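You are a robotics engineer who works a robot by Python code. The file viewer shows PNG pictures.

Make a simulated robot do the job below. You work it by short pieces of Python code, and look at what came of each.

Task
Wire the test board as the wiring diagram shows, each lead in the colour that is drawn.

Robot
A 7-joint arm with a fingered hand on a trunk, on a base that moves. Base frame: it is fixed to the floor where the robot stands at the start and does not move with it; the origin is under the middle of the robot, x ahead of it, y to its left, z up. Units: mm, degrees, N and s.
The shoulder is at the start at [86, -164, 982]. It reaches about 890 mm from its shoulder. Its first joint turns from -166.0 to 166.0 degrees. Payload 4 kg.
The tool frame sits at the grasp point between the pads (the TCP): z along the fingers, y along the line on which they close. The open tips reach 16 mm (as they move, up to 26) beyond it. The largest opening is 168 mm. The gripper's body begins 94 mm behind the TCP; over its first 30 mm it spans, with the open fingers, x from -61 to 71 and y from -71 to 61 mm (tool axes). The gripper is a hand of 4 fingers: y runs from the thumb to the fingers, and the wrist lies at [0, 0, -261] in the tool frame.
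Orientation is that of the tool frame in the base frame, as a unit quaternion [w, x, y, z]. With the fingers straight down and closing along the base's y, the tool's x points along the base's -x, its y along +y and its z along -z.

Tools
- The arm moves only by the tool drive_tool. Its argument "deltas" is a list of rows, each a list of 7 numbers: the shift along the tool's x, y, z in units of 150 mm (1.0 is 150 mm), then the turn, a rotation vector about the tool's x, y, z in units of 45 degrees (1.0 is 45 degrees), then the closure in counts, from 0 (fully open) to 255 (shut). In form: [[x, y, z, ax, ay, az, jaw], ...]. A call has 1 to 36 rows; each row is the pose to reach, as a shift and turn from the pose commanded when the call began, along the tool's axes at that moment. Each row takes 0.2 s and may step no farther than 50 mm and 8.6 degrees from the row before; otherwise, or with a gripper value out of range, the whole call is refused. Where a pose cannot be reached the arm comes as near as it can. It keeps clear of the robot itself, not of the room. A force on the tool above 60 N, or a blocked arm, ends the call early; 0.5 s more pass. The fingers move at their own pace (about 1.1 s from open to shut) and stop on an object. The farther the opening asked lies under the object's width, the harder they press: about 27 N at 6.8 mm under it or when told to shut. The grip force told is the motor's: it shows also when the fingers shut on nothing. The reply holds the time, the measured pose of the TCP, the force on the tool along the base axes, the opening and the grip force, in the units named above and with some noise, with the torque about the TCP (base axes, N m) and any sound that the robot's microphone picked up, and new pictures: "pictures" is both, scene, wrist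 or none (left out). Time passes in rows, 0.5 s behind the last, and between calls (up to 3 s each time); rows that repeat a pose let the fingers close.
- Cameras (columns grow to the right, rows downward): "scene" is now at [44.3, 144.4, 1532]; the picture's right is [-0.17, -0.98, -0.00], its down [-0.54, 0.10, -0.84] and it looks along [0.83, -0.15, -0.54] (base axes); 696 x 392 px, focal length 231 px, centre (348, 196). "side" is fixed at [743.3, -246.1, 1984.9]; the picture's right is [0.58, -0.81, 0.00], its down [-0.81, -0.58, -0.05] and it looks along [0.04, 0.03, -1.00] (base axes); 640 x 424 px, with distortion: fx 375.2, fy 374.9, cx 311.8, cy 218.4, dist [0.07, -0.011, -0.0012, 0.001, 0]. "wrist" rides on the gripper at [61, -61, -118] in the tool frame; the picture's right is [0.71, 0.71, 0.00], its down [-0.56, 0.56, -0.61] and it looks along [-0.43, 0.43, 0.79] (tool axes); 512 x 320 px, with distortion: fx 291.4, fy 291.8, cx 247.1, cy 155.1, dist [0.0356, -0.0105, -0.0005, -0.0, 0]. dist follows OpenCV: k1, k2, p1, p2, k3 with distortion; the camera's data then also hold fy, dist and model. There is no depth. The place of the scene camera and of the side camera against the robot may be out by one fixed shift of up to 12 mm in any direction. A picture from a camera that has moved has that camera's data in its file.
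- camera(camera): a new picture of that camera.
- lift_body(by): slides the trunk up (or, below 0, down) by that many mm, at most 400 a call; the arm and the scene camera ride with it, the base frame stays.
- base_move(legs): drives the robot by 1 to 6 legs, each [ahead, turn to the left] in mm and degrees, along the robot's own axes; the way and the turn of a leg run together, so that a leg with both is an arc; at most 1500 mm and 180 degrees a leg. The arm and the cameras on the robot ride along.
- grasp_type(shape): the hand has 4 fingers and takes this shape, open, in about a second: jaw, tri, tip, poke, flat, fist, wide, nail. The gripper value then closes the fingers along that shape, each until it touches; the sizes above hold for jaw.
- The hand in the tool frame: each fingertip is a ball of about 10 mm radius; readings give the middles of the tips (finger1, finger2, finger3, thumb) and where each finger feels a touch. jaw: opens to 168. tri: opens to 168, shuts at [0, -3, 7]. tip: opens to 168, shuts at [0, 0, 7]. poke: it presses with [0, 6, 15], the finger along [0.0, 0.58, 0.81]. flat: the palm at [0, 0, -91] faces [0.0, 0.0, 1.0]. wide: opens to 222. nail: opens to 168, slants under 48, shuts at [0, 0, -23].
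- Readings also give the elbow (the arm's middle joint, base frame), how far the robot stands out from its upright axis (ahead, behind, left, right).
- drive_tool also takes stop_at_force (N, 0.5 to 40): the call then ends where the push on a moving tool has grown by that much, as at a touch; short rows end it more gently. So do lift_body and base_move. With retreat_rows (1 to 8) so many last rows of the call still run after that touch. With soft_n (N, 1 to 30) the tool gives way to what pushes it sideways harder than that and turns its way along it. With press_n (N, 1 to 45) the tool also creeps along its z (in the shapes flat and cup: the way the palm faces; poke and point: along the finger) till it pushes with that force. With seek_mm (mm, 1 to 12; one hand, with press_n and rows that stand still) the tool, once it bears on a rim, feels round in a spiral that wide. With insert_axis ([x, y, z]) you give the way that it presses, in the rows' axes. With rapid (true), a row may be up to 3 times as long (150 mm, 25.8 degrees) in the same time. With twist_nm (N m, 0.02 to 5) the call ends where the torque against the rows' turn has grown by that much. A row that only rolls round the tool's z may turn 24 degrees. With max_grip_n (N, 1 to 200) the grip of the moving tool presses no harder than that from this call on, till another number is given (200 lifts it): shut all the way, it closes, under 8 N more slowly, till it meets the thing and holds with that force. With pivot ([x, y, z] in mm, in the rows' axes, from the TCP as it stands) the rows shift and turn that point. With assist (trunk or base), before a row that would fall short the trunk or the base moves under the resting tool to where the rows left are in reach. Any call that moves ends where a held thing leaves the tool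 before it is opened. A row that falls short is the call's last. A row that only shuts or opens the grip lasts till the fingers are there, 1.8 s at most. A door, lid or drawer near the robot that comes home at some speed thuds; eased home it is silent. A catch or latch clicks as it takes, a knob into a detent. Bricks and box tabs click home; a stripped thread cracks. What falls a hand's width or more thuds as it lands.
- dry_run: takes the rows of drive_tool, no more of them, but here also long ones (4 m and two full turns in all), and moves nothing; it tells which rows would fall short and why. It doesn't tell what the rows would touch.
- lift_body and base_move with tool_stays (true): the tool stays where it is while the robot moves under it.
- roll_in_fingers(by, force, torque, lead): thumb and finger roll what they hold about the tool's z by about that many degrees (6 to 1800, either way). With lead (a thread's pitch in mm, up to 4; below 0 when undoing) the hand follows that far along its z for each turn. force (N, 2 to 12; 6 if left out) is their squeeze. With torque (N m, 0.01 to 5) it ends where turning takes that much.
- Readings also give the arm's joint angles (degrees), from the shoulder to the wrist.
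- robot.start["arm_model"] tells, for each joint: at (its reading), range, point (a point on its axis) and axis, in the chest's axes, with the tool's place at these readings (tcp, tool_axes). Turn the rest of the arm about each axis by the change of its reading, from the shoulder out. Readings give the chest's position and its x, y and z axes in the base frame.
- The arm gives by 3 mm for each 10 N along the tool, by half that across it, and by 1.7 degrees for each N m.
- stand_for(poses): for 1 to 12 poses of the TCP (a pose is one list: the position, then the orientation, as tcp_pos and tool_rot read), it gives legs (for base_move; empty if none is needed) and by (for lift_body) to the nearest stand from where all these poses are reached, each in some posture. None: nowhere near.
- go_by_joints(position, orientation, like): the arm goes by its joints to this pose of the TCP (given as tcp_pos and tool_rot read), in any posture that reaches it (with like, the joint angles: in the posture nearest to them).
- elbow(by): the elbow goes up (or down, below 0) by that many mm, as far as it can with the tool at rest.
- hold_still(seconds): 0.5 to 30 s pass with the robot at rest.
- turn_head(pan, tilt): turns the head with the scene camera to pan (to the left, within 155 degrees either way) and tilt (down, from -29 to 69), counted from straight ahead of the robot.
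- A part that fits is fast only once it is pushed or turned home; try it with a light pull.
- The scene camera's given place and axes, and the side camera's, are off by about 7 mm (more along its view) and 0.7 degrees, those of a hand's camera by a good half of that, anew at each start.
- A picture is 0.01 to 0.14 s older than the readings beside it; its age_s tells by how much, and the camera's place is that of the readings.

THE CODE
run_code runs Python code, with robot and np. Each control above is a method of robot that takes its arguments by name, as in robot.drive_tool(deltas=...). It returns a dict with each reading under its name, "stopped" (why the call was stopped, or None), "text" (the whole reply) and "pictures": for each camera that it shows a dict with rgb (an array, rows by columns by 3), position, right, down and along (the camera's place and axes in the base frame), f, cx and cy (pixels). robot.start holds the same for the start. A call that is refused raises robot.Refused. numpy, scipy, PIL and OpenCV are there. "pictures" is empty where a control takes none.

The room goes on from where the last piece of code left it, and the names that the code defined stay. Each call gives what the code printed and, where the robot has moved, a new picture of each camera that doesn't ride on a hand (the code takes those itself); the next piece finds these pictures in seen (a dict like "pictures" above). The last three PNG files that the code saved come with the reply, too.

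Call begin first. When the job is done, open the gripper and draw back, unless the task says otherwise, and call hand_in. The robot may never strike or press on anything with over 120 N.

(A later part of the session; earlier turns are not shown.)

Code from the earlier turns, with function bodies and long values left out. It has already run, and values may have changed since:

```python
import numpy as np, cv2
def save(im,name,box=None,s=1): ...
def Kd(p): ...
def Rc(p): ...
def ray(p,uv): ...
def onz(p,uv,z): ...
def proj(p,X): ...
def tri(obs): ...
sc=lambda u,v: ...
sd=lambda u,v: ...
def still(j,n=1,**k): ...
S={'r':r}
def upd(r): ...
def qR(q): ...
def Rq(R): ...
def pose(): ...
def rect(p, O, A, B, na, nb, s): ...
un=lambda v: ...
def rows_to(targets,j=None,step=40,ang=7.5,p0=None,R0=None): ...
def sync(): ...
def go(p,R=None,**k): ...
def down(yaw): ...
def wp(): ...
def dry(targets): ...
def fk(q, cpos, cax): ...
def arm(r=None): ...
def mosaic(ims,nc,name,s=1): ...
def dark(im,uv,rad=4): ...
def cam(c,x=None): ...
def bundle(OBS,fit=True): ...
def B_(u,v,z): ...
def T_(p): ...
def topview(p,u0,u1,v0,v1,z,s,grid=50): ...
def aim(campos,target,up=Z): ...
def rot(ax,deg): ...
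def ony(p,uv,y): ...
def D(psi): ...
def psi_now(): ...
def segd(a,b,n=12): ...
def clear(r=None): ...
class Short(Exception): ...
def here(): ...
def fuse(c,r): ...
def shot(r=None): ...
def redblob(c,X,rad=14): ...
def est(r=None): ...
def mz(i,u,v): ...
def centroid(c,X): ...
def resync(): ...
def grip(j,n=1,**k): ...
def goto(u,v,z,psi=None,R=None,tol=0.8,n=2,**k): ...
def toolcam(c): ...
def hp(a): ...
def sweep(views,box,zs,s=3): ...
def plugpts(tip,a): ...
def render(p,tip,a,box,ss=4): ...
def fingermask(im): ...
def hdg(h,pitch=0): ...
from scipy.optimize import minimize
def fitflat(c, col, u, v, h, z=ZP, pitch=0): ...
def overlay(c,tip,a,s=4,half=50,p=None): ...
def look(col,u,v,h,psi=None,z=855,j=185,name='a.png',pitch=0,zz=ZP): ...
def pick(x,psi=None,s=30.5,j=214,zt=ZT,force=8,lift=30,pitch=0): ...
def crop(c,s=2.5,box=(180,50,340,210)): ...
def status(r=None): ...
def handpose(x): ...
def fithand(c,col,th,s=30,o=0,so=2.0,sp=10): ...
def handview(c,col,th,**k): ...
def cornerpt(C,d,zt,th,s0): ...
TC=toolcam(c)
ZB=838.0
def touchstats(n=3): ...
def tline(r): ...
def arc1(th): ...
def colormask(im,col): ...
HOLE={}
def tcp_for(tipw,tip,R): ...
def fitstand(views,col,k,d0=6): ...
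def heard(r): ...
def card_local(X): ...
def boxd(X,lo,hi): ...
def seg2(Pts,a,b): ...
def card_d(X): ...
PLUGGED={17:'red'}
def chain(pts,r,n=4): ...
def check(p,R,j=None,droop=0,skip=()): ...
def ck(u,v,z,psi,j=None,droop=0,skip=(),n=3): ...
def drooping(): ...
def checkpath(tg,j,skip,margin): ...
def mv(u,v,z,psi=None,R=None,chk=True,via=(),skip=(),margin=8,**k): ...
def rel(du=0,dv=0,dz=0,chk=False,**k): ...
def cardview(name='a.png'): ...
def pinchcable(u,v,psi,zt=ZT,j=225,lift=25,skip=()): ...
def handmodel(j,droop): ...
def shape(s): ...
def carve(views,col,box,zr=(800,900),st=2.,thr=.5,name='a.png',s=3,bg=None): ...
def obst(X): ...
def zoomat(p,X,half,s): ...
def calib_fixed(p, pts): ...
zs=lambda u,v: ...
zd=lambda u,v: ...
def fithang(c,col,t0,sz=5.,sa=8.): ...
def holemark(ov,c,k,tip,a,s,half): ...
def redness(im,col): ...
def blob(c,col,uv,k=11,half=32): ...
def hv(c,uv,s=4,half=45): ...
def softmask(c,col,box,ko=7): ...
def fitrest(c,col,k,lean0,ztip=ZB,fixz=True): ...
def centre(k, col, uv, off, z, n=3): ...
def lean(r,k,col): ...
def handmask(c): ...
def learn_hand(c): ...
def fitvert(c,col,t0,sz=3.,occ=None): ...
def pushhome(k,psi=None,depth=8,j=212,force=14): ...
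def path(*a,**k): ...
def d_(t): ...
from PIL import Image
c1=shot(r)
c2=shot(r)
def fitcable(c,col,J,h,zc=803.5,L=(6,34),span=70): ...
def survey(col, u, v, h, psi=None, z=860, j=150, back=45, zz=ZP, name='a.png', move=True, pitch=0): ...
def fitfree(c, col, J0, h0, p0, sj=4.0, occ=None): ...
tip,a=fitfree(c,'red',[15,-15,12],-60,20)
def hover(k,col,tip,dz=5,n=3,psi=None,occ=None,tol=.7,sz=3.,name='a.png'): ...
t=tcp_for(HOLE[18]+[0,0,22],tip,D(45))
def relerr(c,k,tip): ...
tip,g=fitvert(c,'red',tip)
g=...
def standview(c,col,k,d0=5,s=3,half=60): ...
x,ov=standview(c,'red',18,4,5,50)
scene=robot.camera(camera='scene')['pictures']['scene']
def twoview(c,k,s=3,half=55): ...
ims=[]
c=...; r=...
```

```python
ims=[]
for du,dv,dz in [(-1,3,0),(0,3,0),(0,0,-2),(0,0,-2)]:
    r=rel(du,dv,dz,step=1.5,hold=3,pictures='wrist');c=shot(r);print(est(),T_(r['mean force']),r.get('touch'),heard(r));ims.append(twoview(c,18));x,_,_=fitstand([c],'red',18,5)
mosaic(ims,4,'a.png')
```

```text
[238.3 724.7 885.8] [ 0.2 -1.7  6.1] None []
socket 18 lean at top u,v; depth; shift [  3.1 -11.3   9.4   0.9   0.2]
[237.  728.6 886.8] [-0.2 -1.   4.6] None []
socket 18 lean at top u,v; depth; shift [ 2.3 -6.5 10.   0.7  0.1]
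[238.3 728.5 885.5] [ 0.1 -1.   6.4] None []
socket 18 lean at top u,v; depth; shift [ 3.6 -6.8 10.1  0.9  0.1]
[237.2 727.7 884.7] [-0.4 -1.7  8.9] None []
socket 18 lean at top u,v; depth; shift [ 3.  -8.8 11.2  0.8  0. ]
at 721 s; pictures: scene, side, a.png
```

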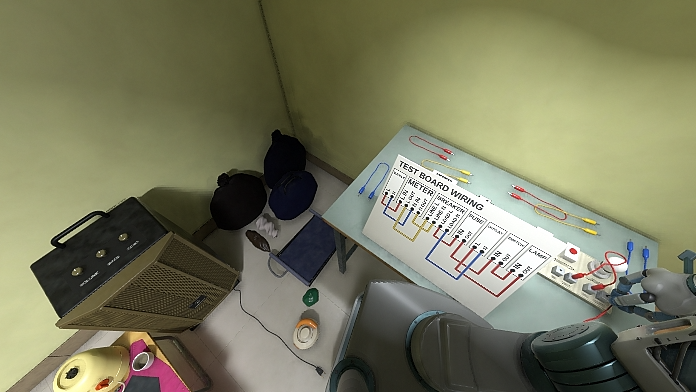

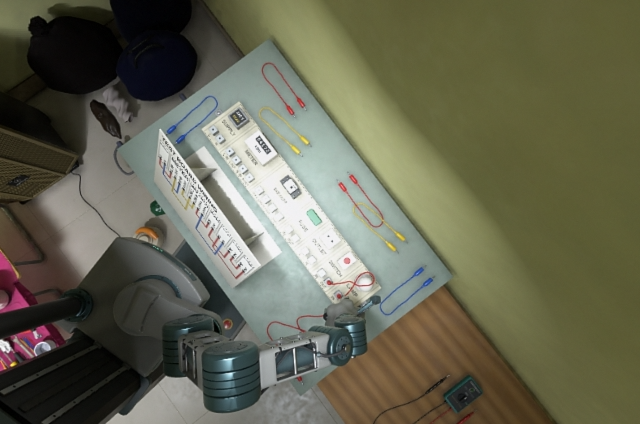

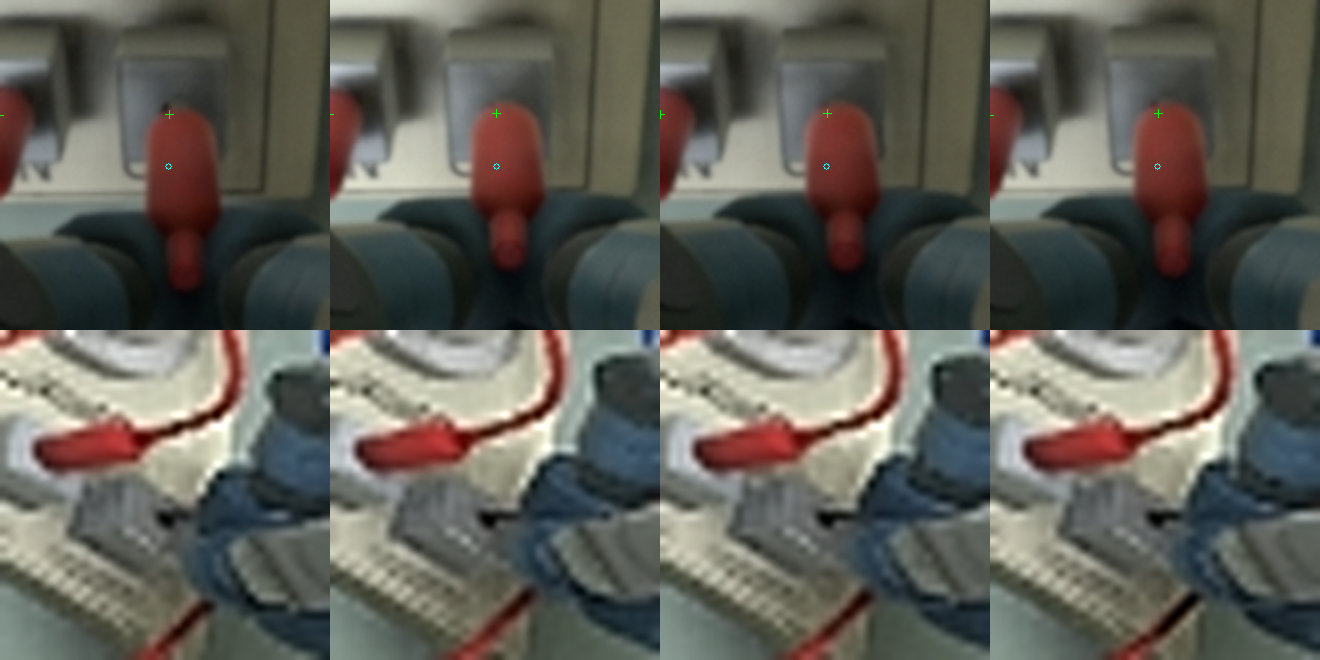

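```python
ims=[]
for du,dv,dz in [(-2,3,0),(-1,3,0),(0,3,0),(0,0,-2)]:
    r=rel(du,dv,dz,step=1.5,hold=3,pictures='wrist');c=shot(r);print(est(),T_(r['mean force']),r.get('touch'),heard(r));ims.append(twoview(c,18));x,_,_=fitstand([c],'red',18,5)
mosaic(ims,4,'a.png')
```

```text
[236.1 732.5 884.1] [ 0.  -1.1  9.8] None []
socket 18 lean at top u,v; depth; shift [ 0.5 -4.  13.   0.7  0.1]
[235.6 736.2 884.5] [-0.1 -0.6  7.7] None []
socket 18 lean at top u,v; depth; shift [-0.7 -0.7 17.5  0.8  0.1]
[235.2 736.  884.8] [ 0.  -0.6  7.9] None []
socket 18 lean at top u,v; depth; shift [-1.   2.  16.1  0.7  0.1]
[235.8 737.9 883.8] [ 0.  -0.  10.7] None []
socket 18 lean at top u,v; depth; shift [-0.7  2.6 17.5  0.6  0.1]
at 727 s; pictures: scene, side, a.png
```

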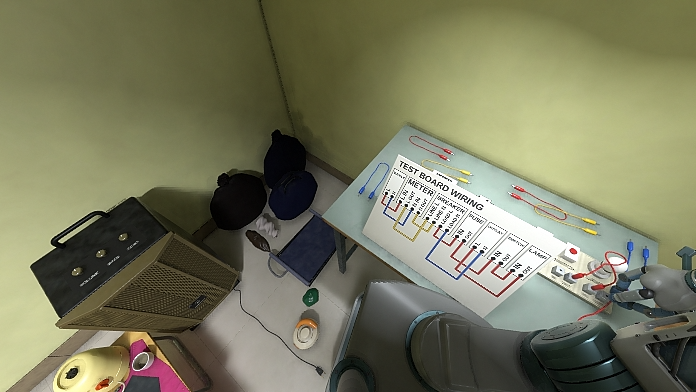

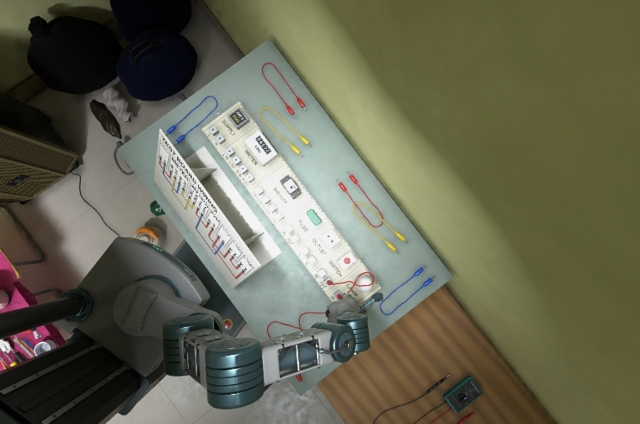

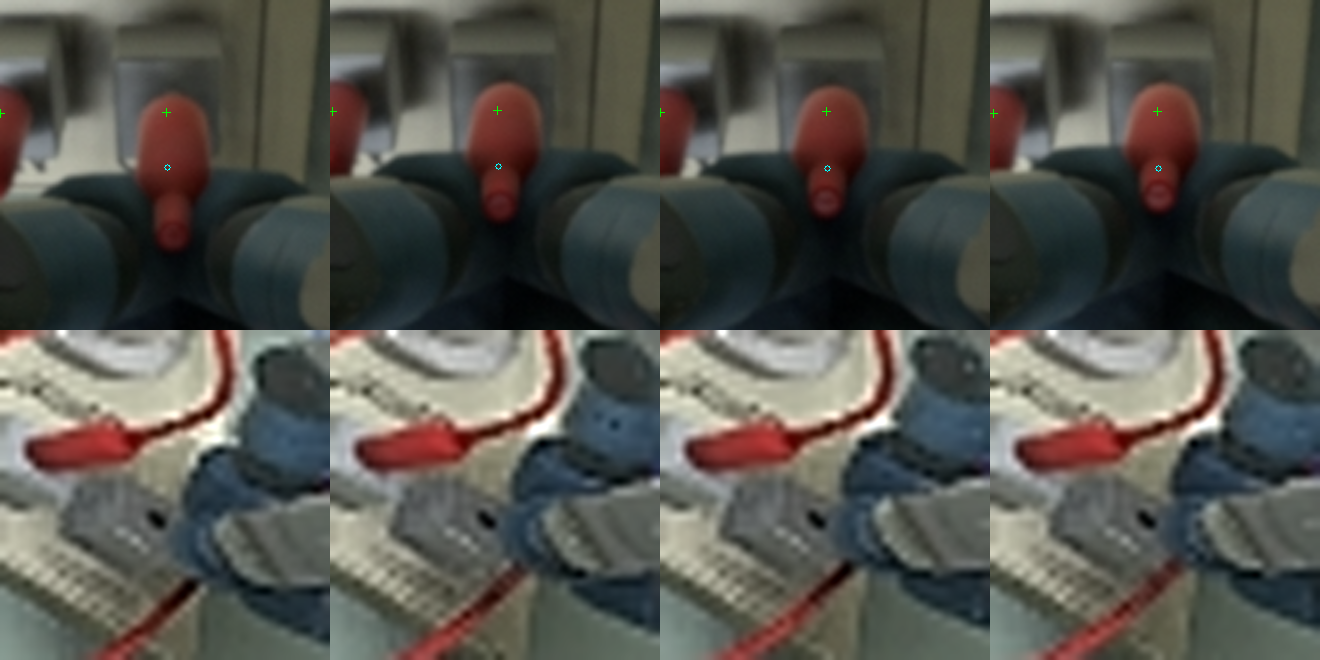

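```python
def zoomhole(c,k,half=22,s=10):
    uv=proj(c,B_(*HOLE[k]))[0];im=hv(c,uv+[0,6],s,half);return np.clip(255*(im/255.)**.6,0,255).astype(np.uint8)
ims=[]
for du,dv,dz in [(0,0,3),(0,-8,0),(0,-8,0)]:
    r=rel(du,dv,dz,step=2,hold=3,pictures='wrist');c=shot(r);print(est(),T_(r['mean force']),r.get('touch'),heard(r));ims.append(zoomhole(c,18))
mosaic(ims,3,'a.png')
```

```text
[235.5 737.1 884. ] [-0.2  0.1  7.2] None []
[235.  730.4 884.3] [-0.2 -0.7  7. ] None []
[235.6 721.5 883. ] [ 0.  -1.6  4.8] None []
at 731 s; pictures: scene, side, a.png
```

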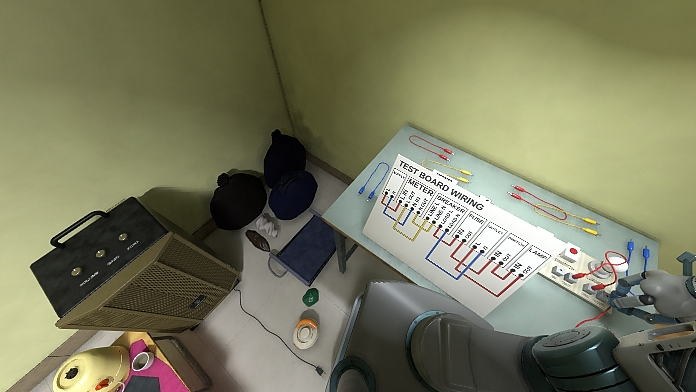

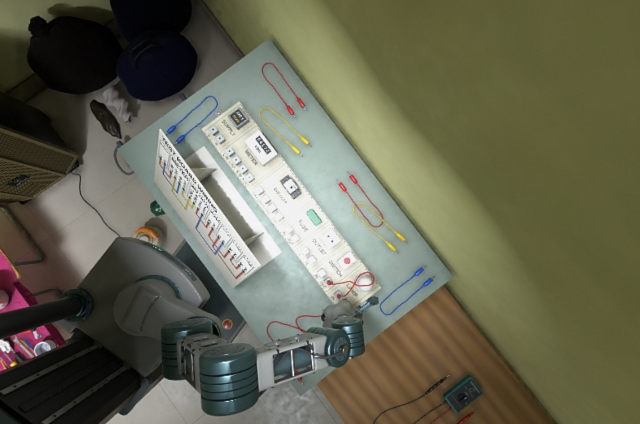

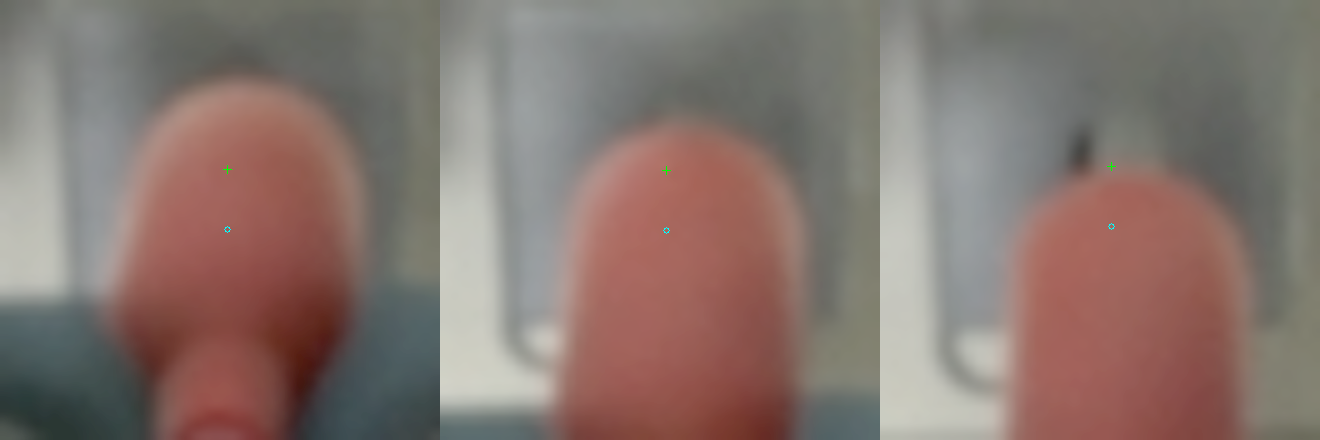

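```python
ims=[]
r=rel(0,6,4,step=2,hold=1);print(est(),T_(r['force']))
for du,dv,dz in [(1,-2,10),(1,-2,10),(0,0,10),(0,0,6)]:
    r=rel(du,dv,dz,step=2.5,hold=3,pictures='wrist');c=shot(r);print(est(),T_(r['mean force']));ims.append(hv(c,proj(c,B_(*(HOLE[18]+[0,0,25])))[0],3,60))
mosaic(ims,4,'a.png')
```

```text
[234.4 726.4 885. ] [-0.5 -0.5  3.9]
[235.9 725.6 896. ] [-0.2  0.   0.1]
[237.7 723.4 906.6] [-0.4  0.1 -0.3]
[236.7 723.9 915.4] [-0.  -0.3 -0.3]
[237.4 723.4 921.5] [ 0.1  0.5 -0.1]
at 739 s; pictures: scene, side, a.png
```

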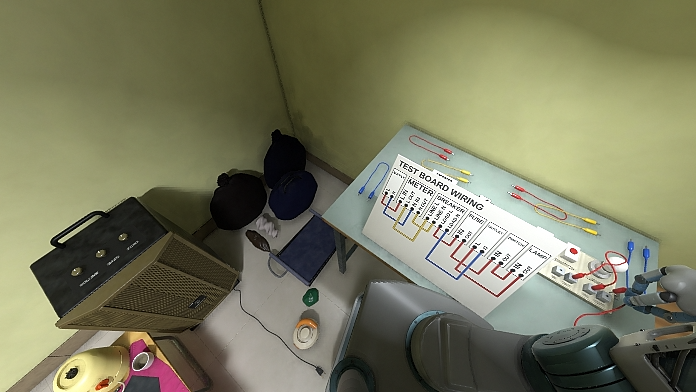

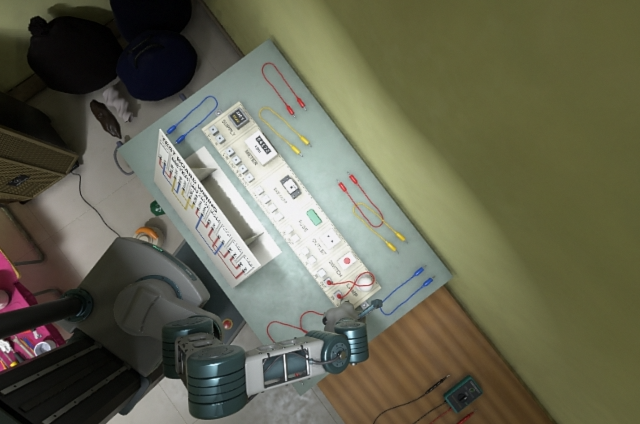

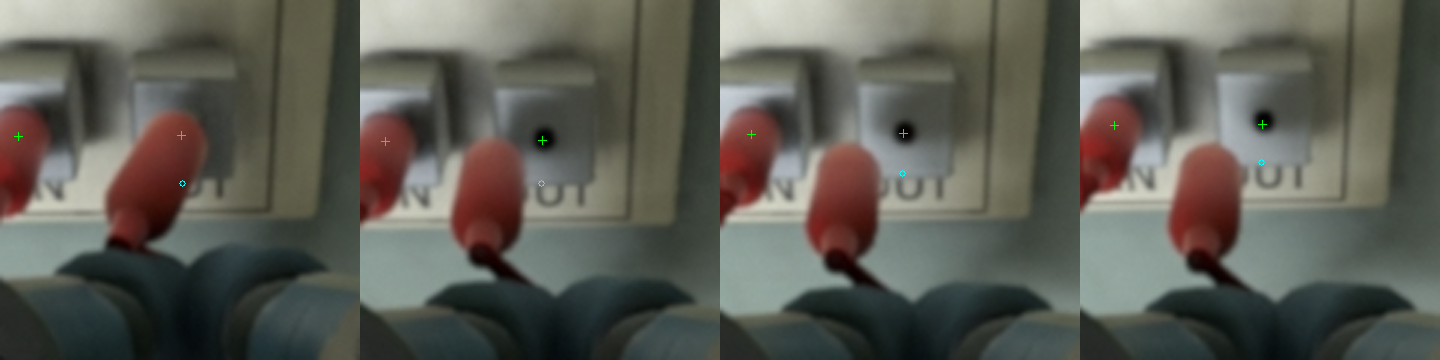

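```python
def blockfit(c,k,dbg=False,rng=4):
    h=HOLE[k];s=4;im=topview(c,h[0]-20,h[0]+20,h[1]-20,h[1]+20,ZB,s,0).astype(np.float32)
    f=im+4;q=(f[...,2]-f[...,0])/f.sum(2)
    bad=np.maximum.reduce([colormask(im,'red'),colormask(im,'yellow')*(im[...,0]-im[...,2]>45),colormask(im,'blue')])>.25
    bad|=im.sum(2)<150
    W=1-cv2.dilate(bad.astype(np.uint8),np.ones((13,13),np.uint8)).astype(np.float32)
    yy,xx=np.mgrid[:im.shape[0],:im.shape[1]];uu=xx/s-20;vv=20-yy/s;a=np.radians(.7)
    sg=lambda t:1/(1+np.exp(-t/.45))
    def cost(x):
        p=(uu-x[0])*np.cos(a)+(vv-x[1])*np.sin(a);r_=-(uu-x[0])*np.sin(a)+(vv-x[1])*np.cos(a)
        m=sg(11-abs(p))*sg(11-abs(r_));w=W*(np.maximum(abs(uu),abs(vv))<17)*(np.maximum(abs(uu),abs(vv))>5)
        mm=m-(m*w).sum()/w.sum();qq=q-(q*w).sum()/w.sum()
        return -(mm*qq*w).sum()/np.sqrt((mm*mm*w).sum()*(qq*qq*w).sum())
    r=minimize(cost,[0,0],method='Nelder-Mead',options=dict(initial_simplex=[[0,0],[1.5,0],[0,1.5]],xatol=.03,fatol=1e-4))
    if dbg: return h[:2]+r.x,-r.fun,np.hstack([im.astype(np.uint8),np.repeat((np.clip(q*1500+128,0,255)*W).astype(np.uint8)[...,None],3,2)])
    return h[:2]+r.x,-r.fun
ims=[]
for cc,k in [(c,18),(c,15),(shot(),18),(shot(),18),(shot(),17)]:
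    p,q,im=blockfit(cc,k,True);hu=dark(cc['rgb'],proj(cc,B_(*HOLE[k]))[0]);print(k,np.round(p,2).tolist(),round(q,2),np.round(T_(onz(cc,hu,ZB))[:2],2).tolist());ims.append(im)
mosaic(ims,2,'a.png',2)
```

```text
18 [232.03, 749.45] 0.8 [234.76, 750.08]
15 [119.04, 748.27] 0.86 [116.35, 748.08]
18 [231.98, 749.44] 0.8 [234.77, 750.08]
18 [232.15, 749.45] 0.8 [234.76, 750.08]
17 [200.61, 749.19] 0.91 [202.91, 748.49]
at 739 s; pictures: a.png
```

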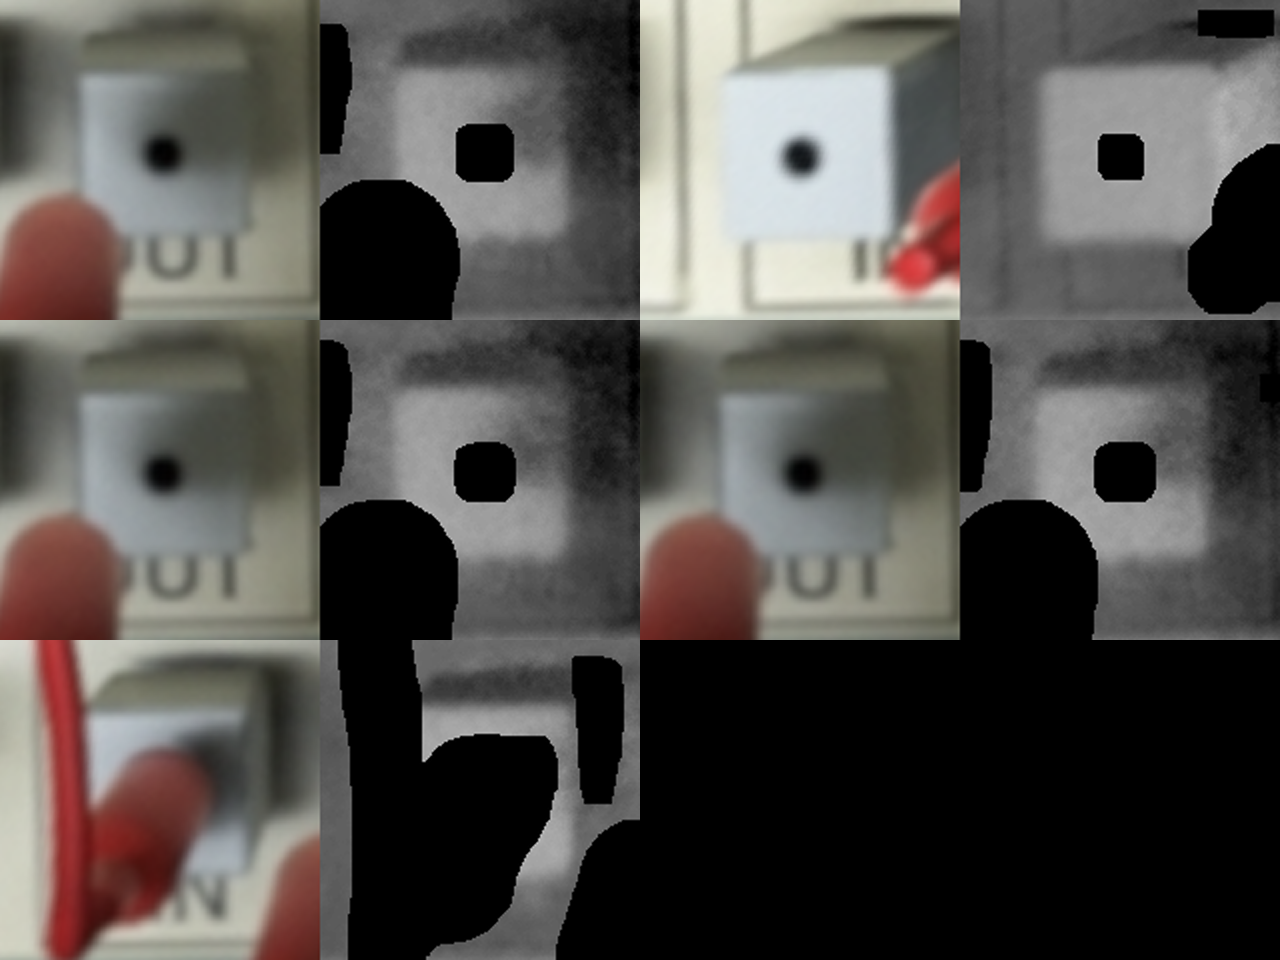

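```python
def blockfit(c,k,dbg=False,rng=3.5,hw=10.4):
    h=HOLE[k];s=5;im=topview(c,h[0]-20,h[0]+20,h[1]-20,h[1]+20,ZB,s,0).astype(np.float32)
    f=np.log(cv2.GaussianBlur(im,(0,0),1.5)+12);L=f.mean(2);Q=f[...,2]-f[...,0]
    bad=np.maximum.reduce([colormask(im,'red'),colormask(im,'yellow')*(im[...,0]-im[...,2]>45),colormask(im,'blue')])>.3
    bad|=im.sum(2)<110
    W=1-cv2.dilate(bad.astype(np.uint8),np.ones((13,13),np.uint8)).astype(np.float32)
    def resp(axis):
        out=[]
        gL=np.gradient(L,axis=axis);gQ=np.gradient(Q,axis=axis);sl=slice(int(12*s),int(28*s))
        pick=(lambda A:A[sl,:].T) if axis==1 else (lambda A:A[:,sl])
        w=pick(W);n=w.sum(1)+10
        R_=np.hypot((pick(gL)*w).sum(1)/n,3*(pick(gQ)*w).sum(1)/n)
        R_=R_-cv2.GaussianBlur(R_[:,None].astype(np.float32),(0,0),2*s)[:,0]
        ds=np.arange(-rng,rng,.05);t=np.arange(len(R_))
        cp=lambda v:np.sign(v)*np.sqrt(abs(v))
        sc_=cp(np.interp((20-hw+ds)*s,t,R_))+cp(np.interp((20+hw+ds)*s,t,R_))-.004*ds**2
        return ds[sc_.argmax()],sc_.max()
    (du,q1),(dv,q2)=resp(1),resp(0);p=h[:2]+[du,-dv]
    if dbg:
        o=im.astype(np.uint8).copy();cv2.rectangle(o,(int((20+du-hw)*s),int((20+dv-hw)*s)),(int((20+du+hw)*s),int((20+dv+hw)*s)),(0,255,0),1);return p,min(q1,q2),o
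    return p,min(q1,q2)
ims=[]
for cc,k in [(c,18),(c,15),(c,14),(shot(),18),(c,17),(c,16)]:
    p,q,im=blockfit(cc,k,True);hu=dark(cc['rgb'],proj(cc,B_(*HOLE[k]))[0]);print(k,np.round(p,2).tolist(),round(q,2),np.round(T_(onz(cc,hu,ZB))[:2],2).tolist());ims.append(im)
mosaic(ims,3,'a.png',2)
```

```text
18 [234.7, 750.06] 0.22 [234.76, 750.08]
15 [117.3, 748.62] 0.27 [116.35, 748.08]
Traceback (most recent call last):
  File "code119", line 25, in <module>
    p,q,im=blockfit(cc,k,True);hu=dark(cc['rgb'],proj(cc,B_(*HOLE[k]))[0]);print(k,np.round(p,2).tolist(),round(q,2),np.round(T_(onz(cc,hu,ZB))[:2],2).tolist());ims.append(im)
                                  ~~~~^^^^^^^^^^^^^^^^^^^^^^^^^^^^^^^^^^^^
  File "code7", line 9, in dark
    iy,ix=np.unravel_index(w.argmax(),w.shape);u+=ix-rad;v+=iy-rad
                           ~~~~~~~~^^
ValueError: attempt to get argmax of an empty sequence
at 739 s; pictures: none, as the robot has not moved
```

```python
def rayerr(c,k,col,tip,occ=None,sz=3.):
    import io,contextlib
    with contextlib.redirect_stdout(io.StringIO()): tip,g=fitvert(c,col,tip,sz,occ)
    w=T_(c['tp']+c['tR']@tip);d=un(w-T_(c['tp']+c['tR']@TC['position']));d=d/-d[2]
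    P=w+d*(w[2]-ZB-1);Hc,q=blockfit(c,k);e=Hc-P[:2]
    print('  tip',tip,'height',round(w[2]-ZB,1),'ray err',e,'block',Hc-HOLE[k][:2],round(q,2))
    ov=overlay(c,tip,g,3,55,p=TC);uv=proj(TC,tip-25*g)[0].astype(int);x0=int(np.clip(uv[0]-55,0,512-110));y0=int(np.clip(uv[1]-55,0,320-110))
    cv2.drawMarker(ov,tuple(map(int,(proj(c,B_(*Hc,ZB))[0]-[x0,y0]+.5)*3-.5)),(255,255,0),cv2.MARKER_CROSS,9,1)
    return tip,e,d,w[2]-ZB,ov
def step(m,hold=3,st=2):
    r=rel(*m,step=st,hold=hold,pictures='wrist');return shot(r)
tip=np.array([5,-24,68.]);c=shot();ims=[]
tip,e,d,hh,ov=rayerr(c,18,'red',tip);ims.append(ov)
for tgt in (9,5):
    c=step(np.r_[e,0]+d*(hh-tgt),4);tip,e,d,hh,ov=rayerr(c,18,'red',tip);ims.append(ov)
tip0=tip.copy()
c=step(np.r_[e,0]+d*(hh+1),3);t2,e,_,hh,ov=rayerr(c,18,'red',tip);ims.append(ov)
c=step(d*3,3);t2,e,_,hh,ov=rayerr(c,18,'red',tip);ims.append(ov)
c=step([0,0,-4],3);t2,e,_,hh,ov=rayerr(c,18,'red',tip);ims.append(ov)
mosaic(ims,3,'a.png',1.3)
```

```text
tip [  7.9 -26.7  70. ] height 14.1 ray err [11.5  5.7] block [0.4 1. ] 0.21
  tip [  7.3 -26.3  71.8] height 6.5 ray err [ 0.2 -0.4] block [0.6 0.8] 0.22
  tip [  7.  -26.1  73. ] height 4.8 ray err [-0.5  0.2] block [1.  0.6] 0.17
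  tip [  7.4 -26.3  73.2] height -1.9 ray err [ 1.4 -1. ] block [0.8 0. ] 0.23
  tip [  7.5 -26.4  73.3] height -5.0 ray err [ 1.7 -0.3] block [0.4 0. ] 0.25
  tip [  8.3 -26.1  72.7] height -8.3 ray err [ 1.6 -1.2] block [0.2 0.2] 0.24
at 746 s; pictures: scene, side, a.png
```

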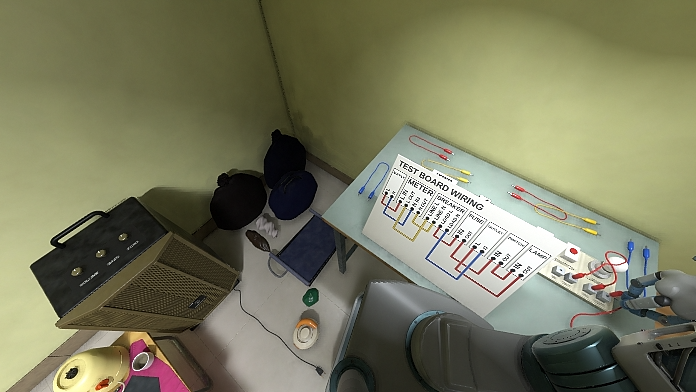

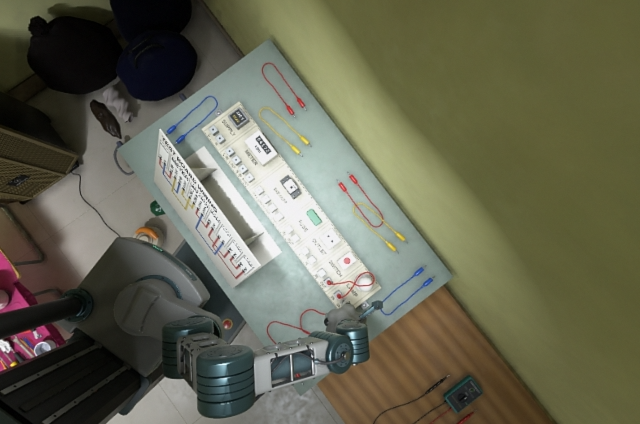

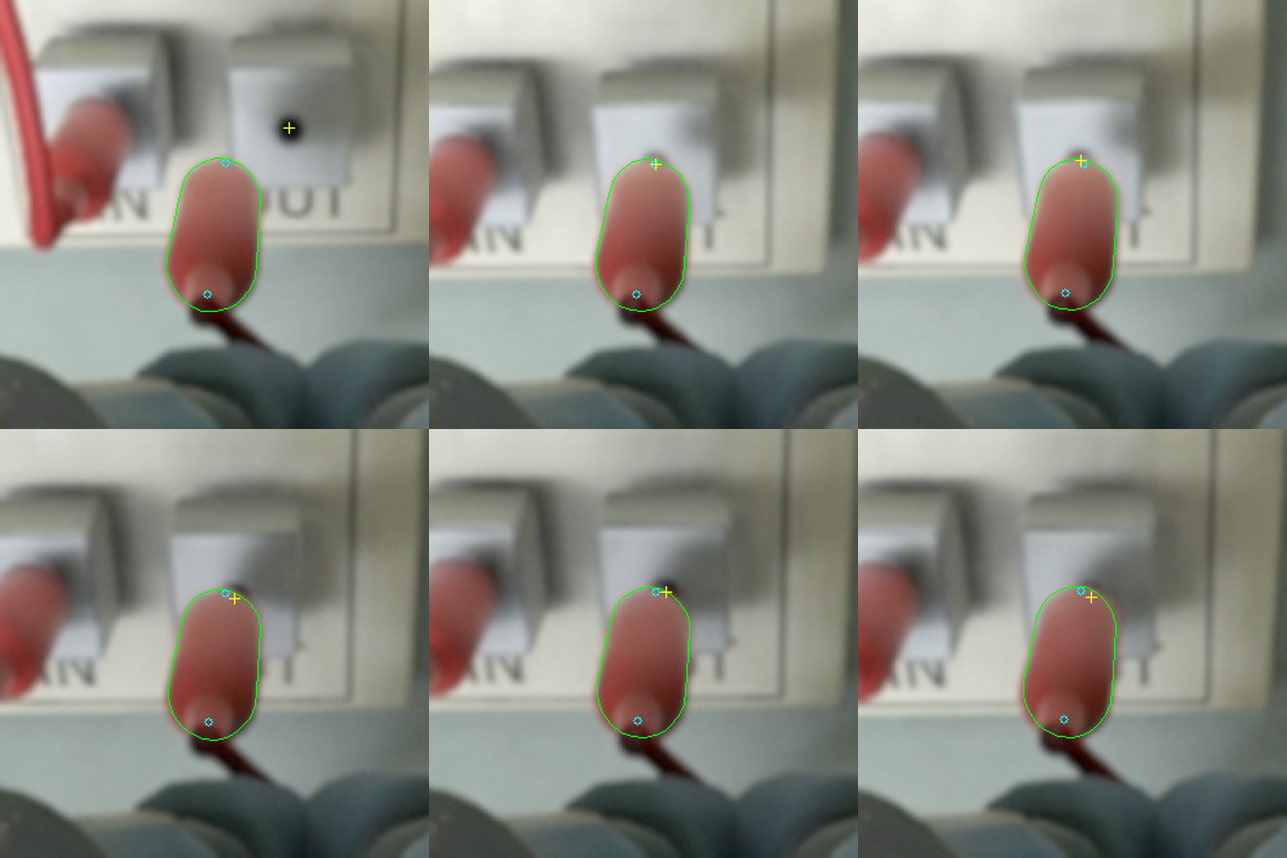

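```python
ims=[zoomhole(shot(),18)];print(est())
c=step([1,0,-4]);print(est());t2,e,_,hh,ov=rayerr(c,18,'red',tip0);ims.append(zoomhole(c,18))
c=step([0,-6,0]);print(est());ims.append(zoomhole(c,18))
mosaic(ims,3,'a.png');Image.fromarray(twoview(c,18,4)).save('b.png')
```

```text
[245.4 722.8 902.2]
[248.3 723.4 899.5]
  tip [  6.5 -26.1  72.4] height -10.7 ray err [ 0.1 -1.2] block [0.4 0.6] 0.24
[249.3 718.4 898.3]
at 749 s; pictures: scene, side, a.png, b.png
```

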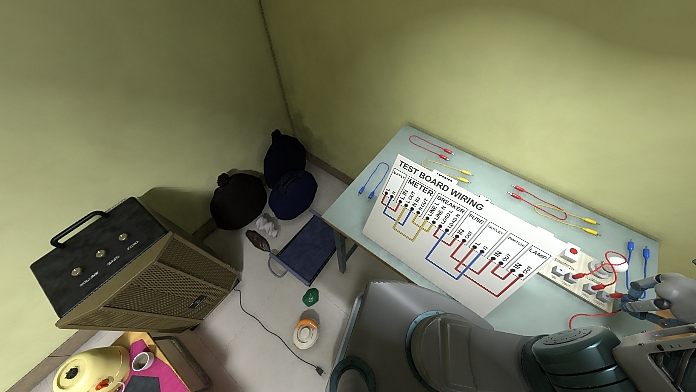

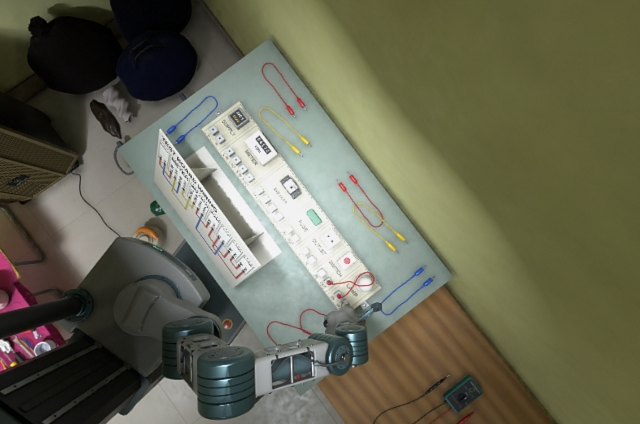

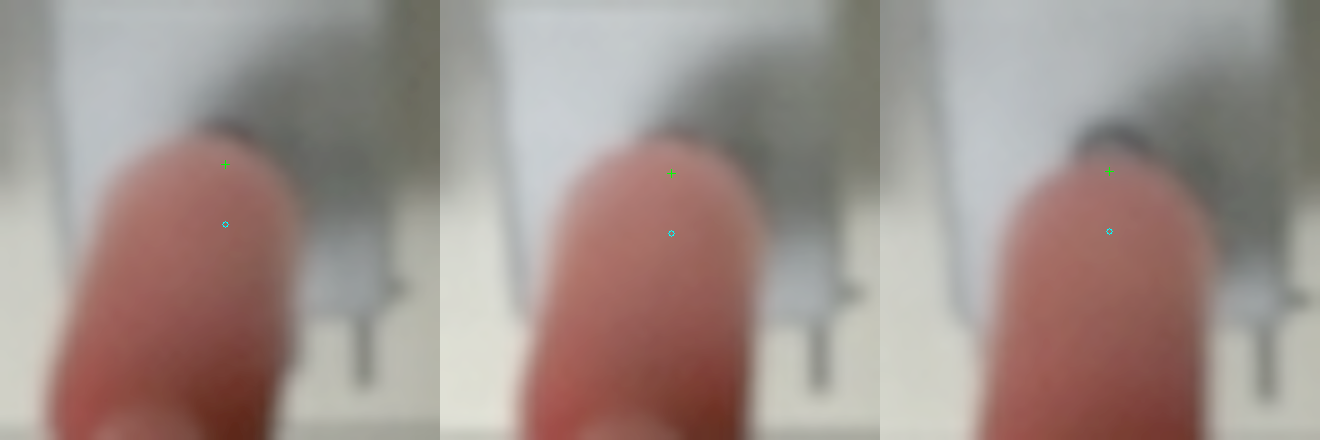

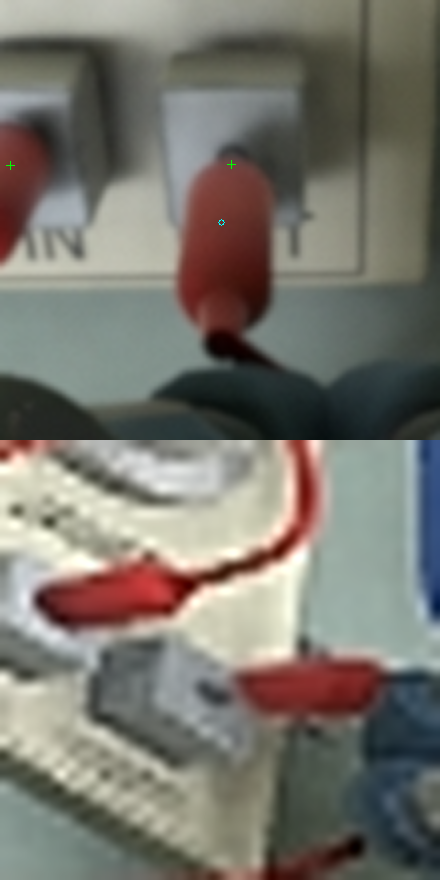

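```python
def fitlean(c,col,k,depth,Hc=None,occ=None,x0=(0,0)):
    if Hc is None: Hc=blockfit(c,k)[0]
    def pose_(x):
        a=un(B_(-x[0],-x[1],-57));return B_(Hc[0],Hc[1],ZB)+a*depth,a
    uv=proj(c,B_(Hc[0],Hc[1],ZB+28))[0].astype(int);box=(max(0,uv[0]-45),max(0,uv[1]-45),min(512,uv[0]+45),min(320,uv[1]+55))
    M=colormask(c['rgb'],col)[box[1]:box[3],box[0]:box[2]]
    def f(x):
        t,a=pose_(x);return ((M-render(c,t,a,box))**2).sum()/10
    best=min([minimize(f,s,method='Nelder-Mead',options=dict(initial_simplex=np.array(s)+np.array([[0,0],[4,0],[0,4.]]),xatol=.1,fatol=.02)) for s in (list(x0),[0,-8])],key=lambda r:r.fun)
    t,a=pose_(best.x);return best.x,overlay(c,t,a,2.5,55)
ims=[];c=shot();ln,ov=fitlean(c,'red',18,4);print(ln);ims.append(ov)
for i in range(7):
    c=step([*np.clip(-ln,-5,5),-3 if i<5 else -2],3);F=T_(S['r']['mean force']);ln,ov=fitlean(c,'red',18,4);ims.append(ov)
    print(est(),'F',F,'lean',ln,heard(S['r']))
    if F[2]>6:break
mosaic(ims,4,'a.png',1.2)
```

```text
[ 0.8 -4.6]
[247.2 723.2 894.4] F [-0.2  0.2  0. ] lean [-1.1 -0.8] []
[248.2 722.8 891.2] F [-0.1  0.1  0.6] lean [ 0.9 -1.4] []
[247.2 725.  889.3] F [0.  0.1 1. ] lean [3.4 2.4] []
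[243.8 722.1 886.4] F [-0.2  0.1  1.1] lean [ 5.6 -2.5] []
[238.9 724.8 884.8] F [ 0.2 -0.1  2.5] lean [ 4.5 -1.8] []
[235.1 727.3 882.7] F [-0.1 -0.5  2.7] lean [-0.3  1. ] []
[234.  726.2 880.6] F [-0.2 -0.1  2.2] lean [-1.5  2.1] []
at 758 s; pictures: scene, side, a.png
```

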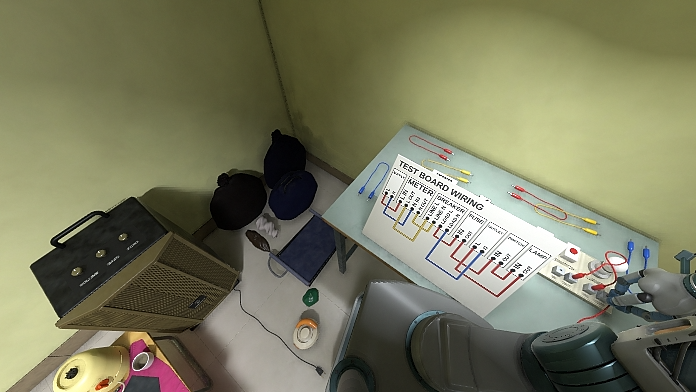

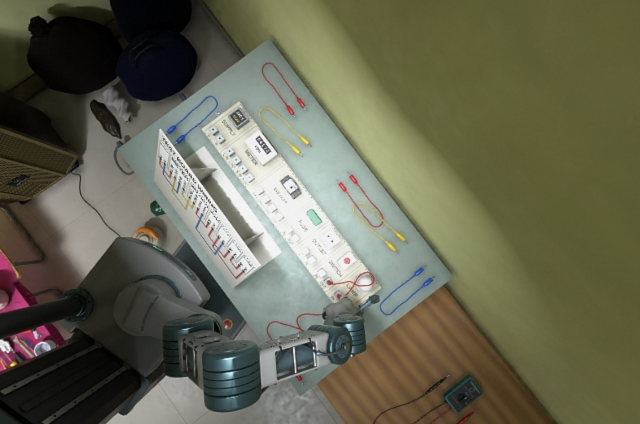

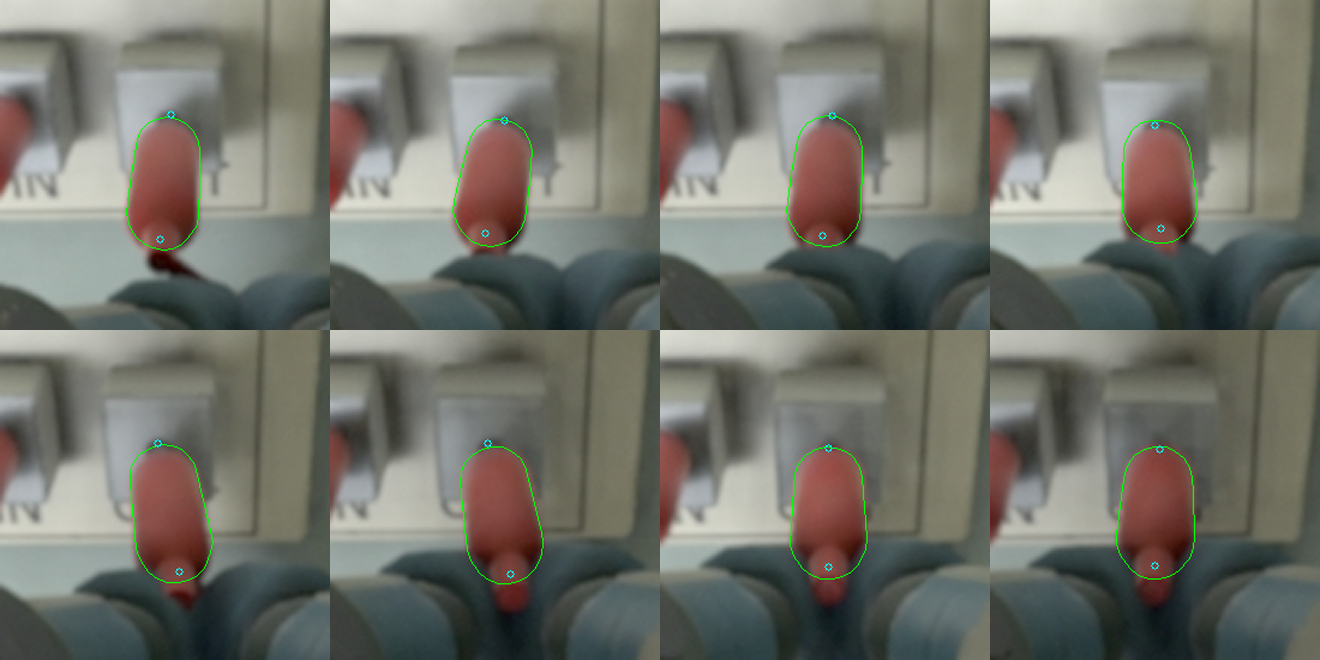

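```python
ims=[];snap=False
print(ck(234.7,728,868,45,255))
for i in range(9):
    e=np.array([234.8,728.5])-est()[:2]
    c=step([*(np.clip(e,-2,2)*.6),-2],3);F=T_(S['r']['mean force']);hd=heard(S['r']);ims.append(hv(c,proj(c,B_(*(HOLE[18]+[0,0,25])))[0],2.5,55))
    print(est(),'F',F,hd);snap=snap or bool(hd)
    if F[2]>16 or (snap and F[2]>8):break
mosaic(ims,5,'a.png',1)
```

```text
[(0.5, 'thumb', 'plug17'), (13.3, 'thumbtip', 'blocks'), (35.0, 'f2tip', 'board')]
[234.4 727.4 879.2] F [ 0.  -0.1  3.4] []
[234.8 727.6 877.7] F [ 0.3 -0.5  5.3] []
[233.9 727.9 877.2] F [-0.2 -0.7  6. ] []
[234.9 728.6 875.8] F [-0.  -0.7  7.9] []
[235.4 727.7 873.7] F [-0.2 -0.8  9.1] []
[235.6 728.4 870.5] F [-0.2 -0.6  7.5] []
[234.8 729.  869.6] F [-0.  -0.8  8.4] ['heard: snap']
at 766 s; pictures: scene, side, a.png
```

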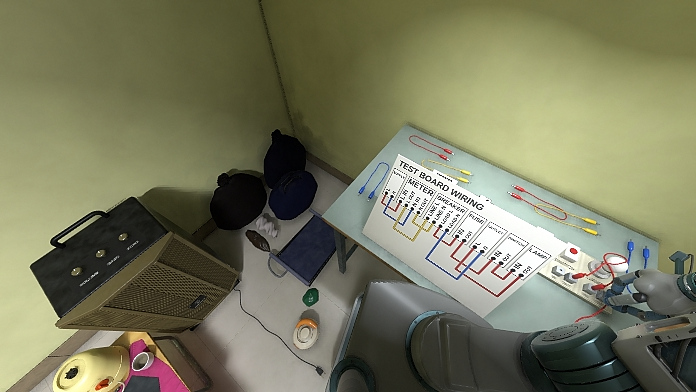

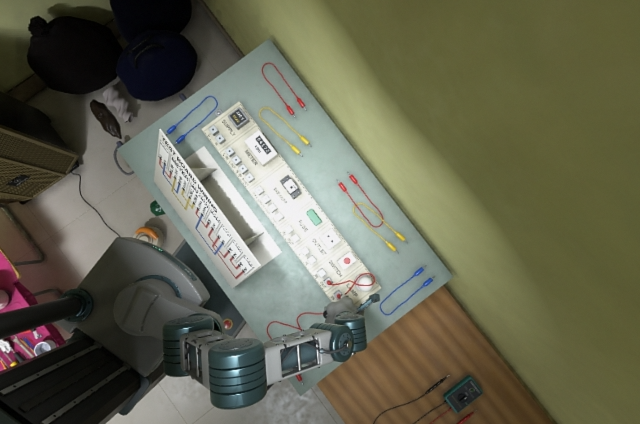

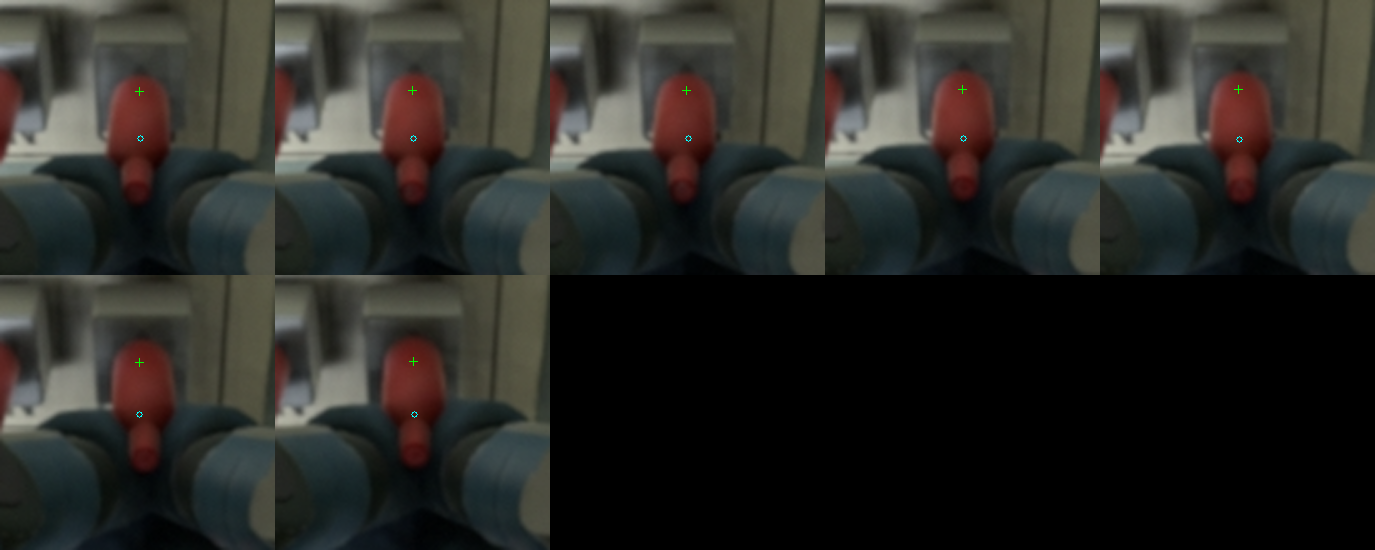

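```python
for i in range(3):
    c=step([0,0,-2],3);F=T_(S['r']['mean force']);print(est(),F,heard(S['r']))
    if F[2]>12:break
r=rel(0,-3,18,step=3,hold=1);print(est(),T_(r['force']))
r=grip(222,3);r=rel(dz=25,step=5,hold=1);r=grip(150,3)
PLUGGED.add(18)
r=mv(240,700,935,45,hold=2,pictures='wrist',step=10);c1=shot(r)
r=mv(205,735,945,-15,hold=2,pictures='wrist',step=15);c2=shot(r)
x,t,a=fitstand([c1,c2],'red',18,14)
mosaic([c1['rgb'],c2['rgb']],2,'a.png',1.4);mosaic([overlay(c1,t,a,4,50),overlay(c2,t,a,4,50)],2,'b.png')
```

```text
[235.  728.9 868.9] [-0.2 -1.4 11. ] []
[235.3 729.6 867.6] [ 0.1 -0.6 13.8] []
[236.1 725.3 878.7] [ 1.5 -1.6 -1.9]
Traceback (most recent call last):
  File "code124", line 7, in <module>
    PLUGGED.add(18)
    ^^^^^^^^^^^
AttributeError: 'dict' object has no attribute 'add'
at 774 s; pictures: scene, side
```

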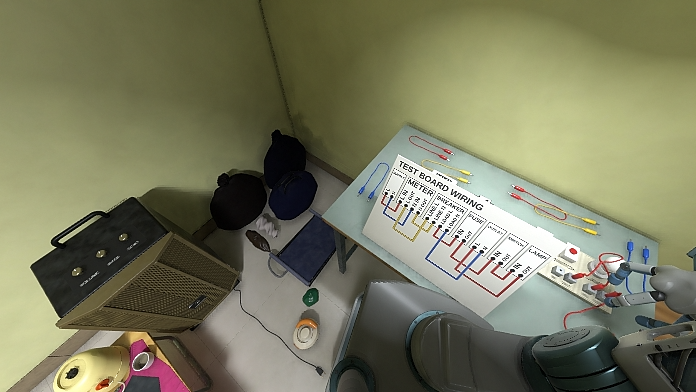

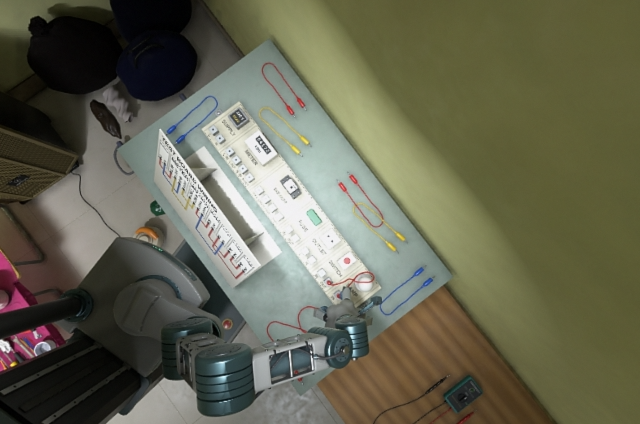

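```python
print(PLUGGED);PLUGGED[18]='red'
r=mv(240,715,935,45,hold=2,pictures='wrist',step=10);c1=shot(r)
r=mv(205,735,955,-15,hold=2,pictures='wrist',step=15);c2=shot(r)
x,t,a=fitstand([c1,c2],'red',18,14)
mosaic([c1['rgb'],c2['rgb']],2,'a.png',1.4);mosaic([overlay(c1,t,a,4,50),overlay(c2,t,a,4,50)],2,'b.png')
```

```text
{17: 'red', 16: 'red'}
socket 18 lean at top u,v; depth; shift [ 0.4 -0.3 16.9 -0.1  0.2]
at 778 s; pictures: scene, side, a.png, b.png
```

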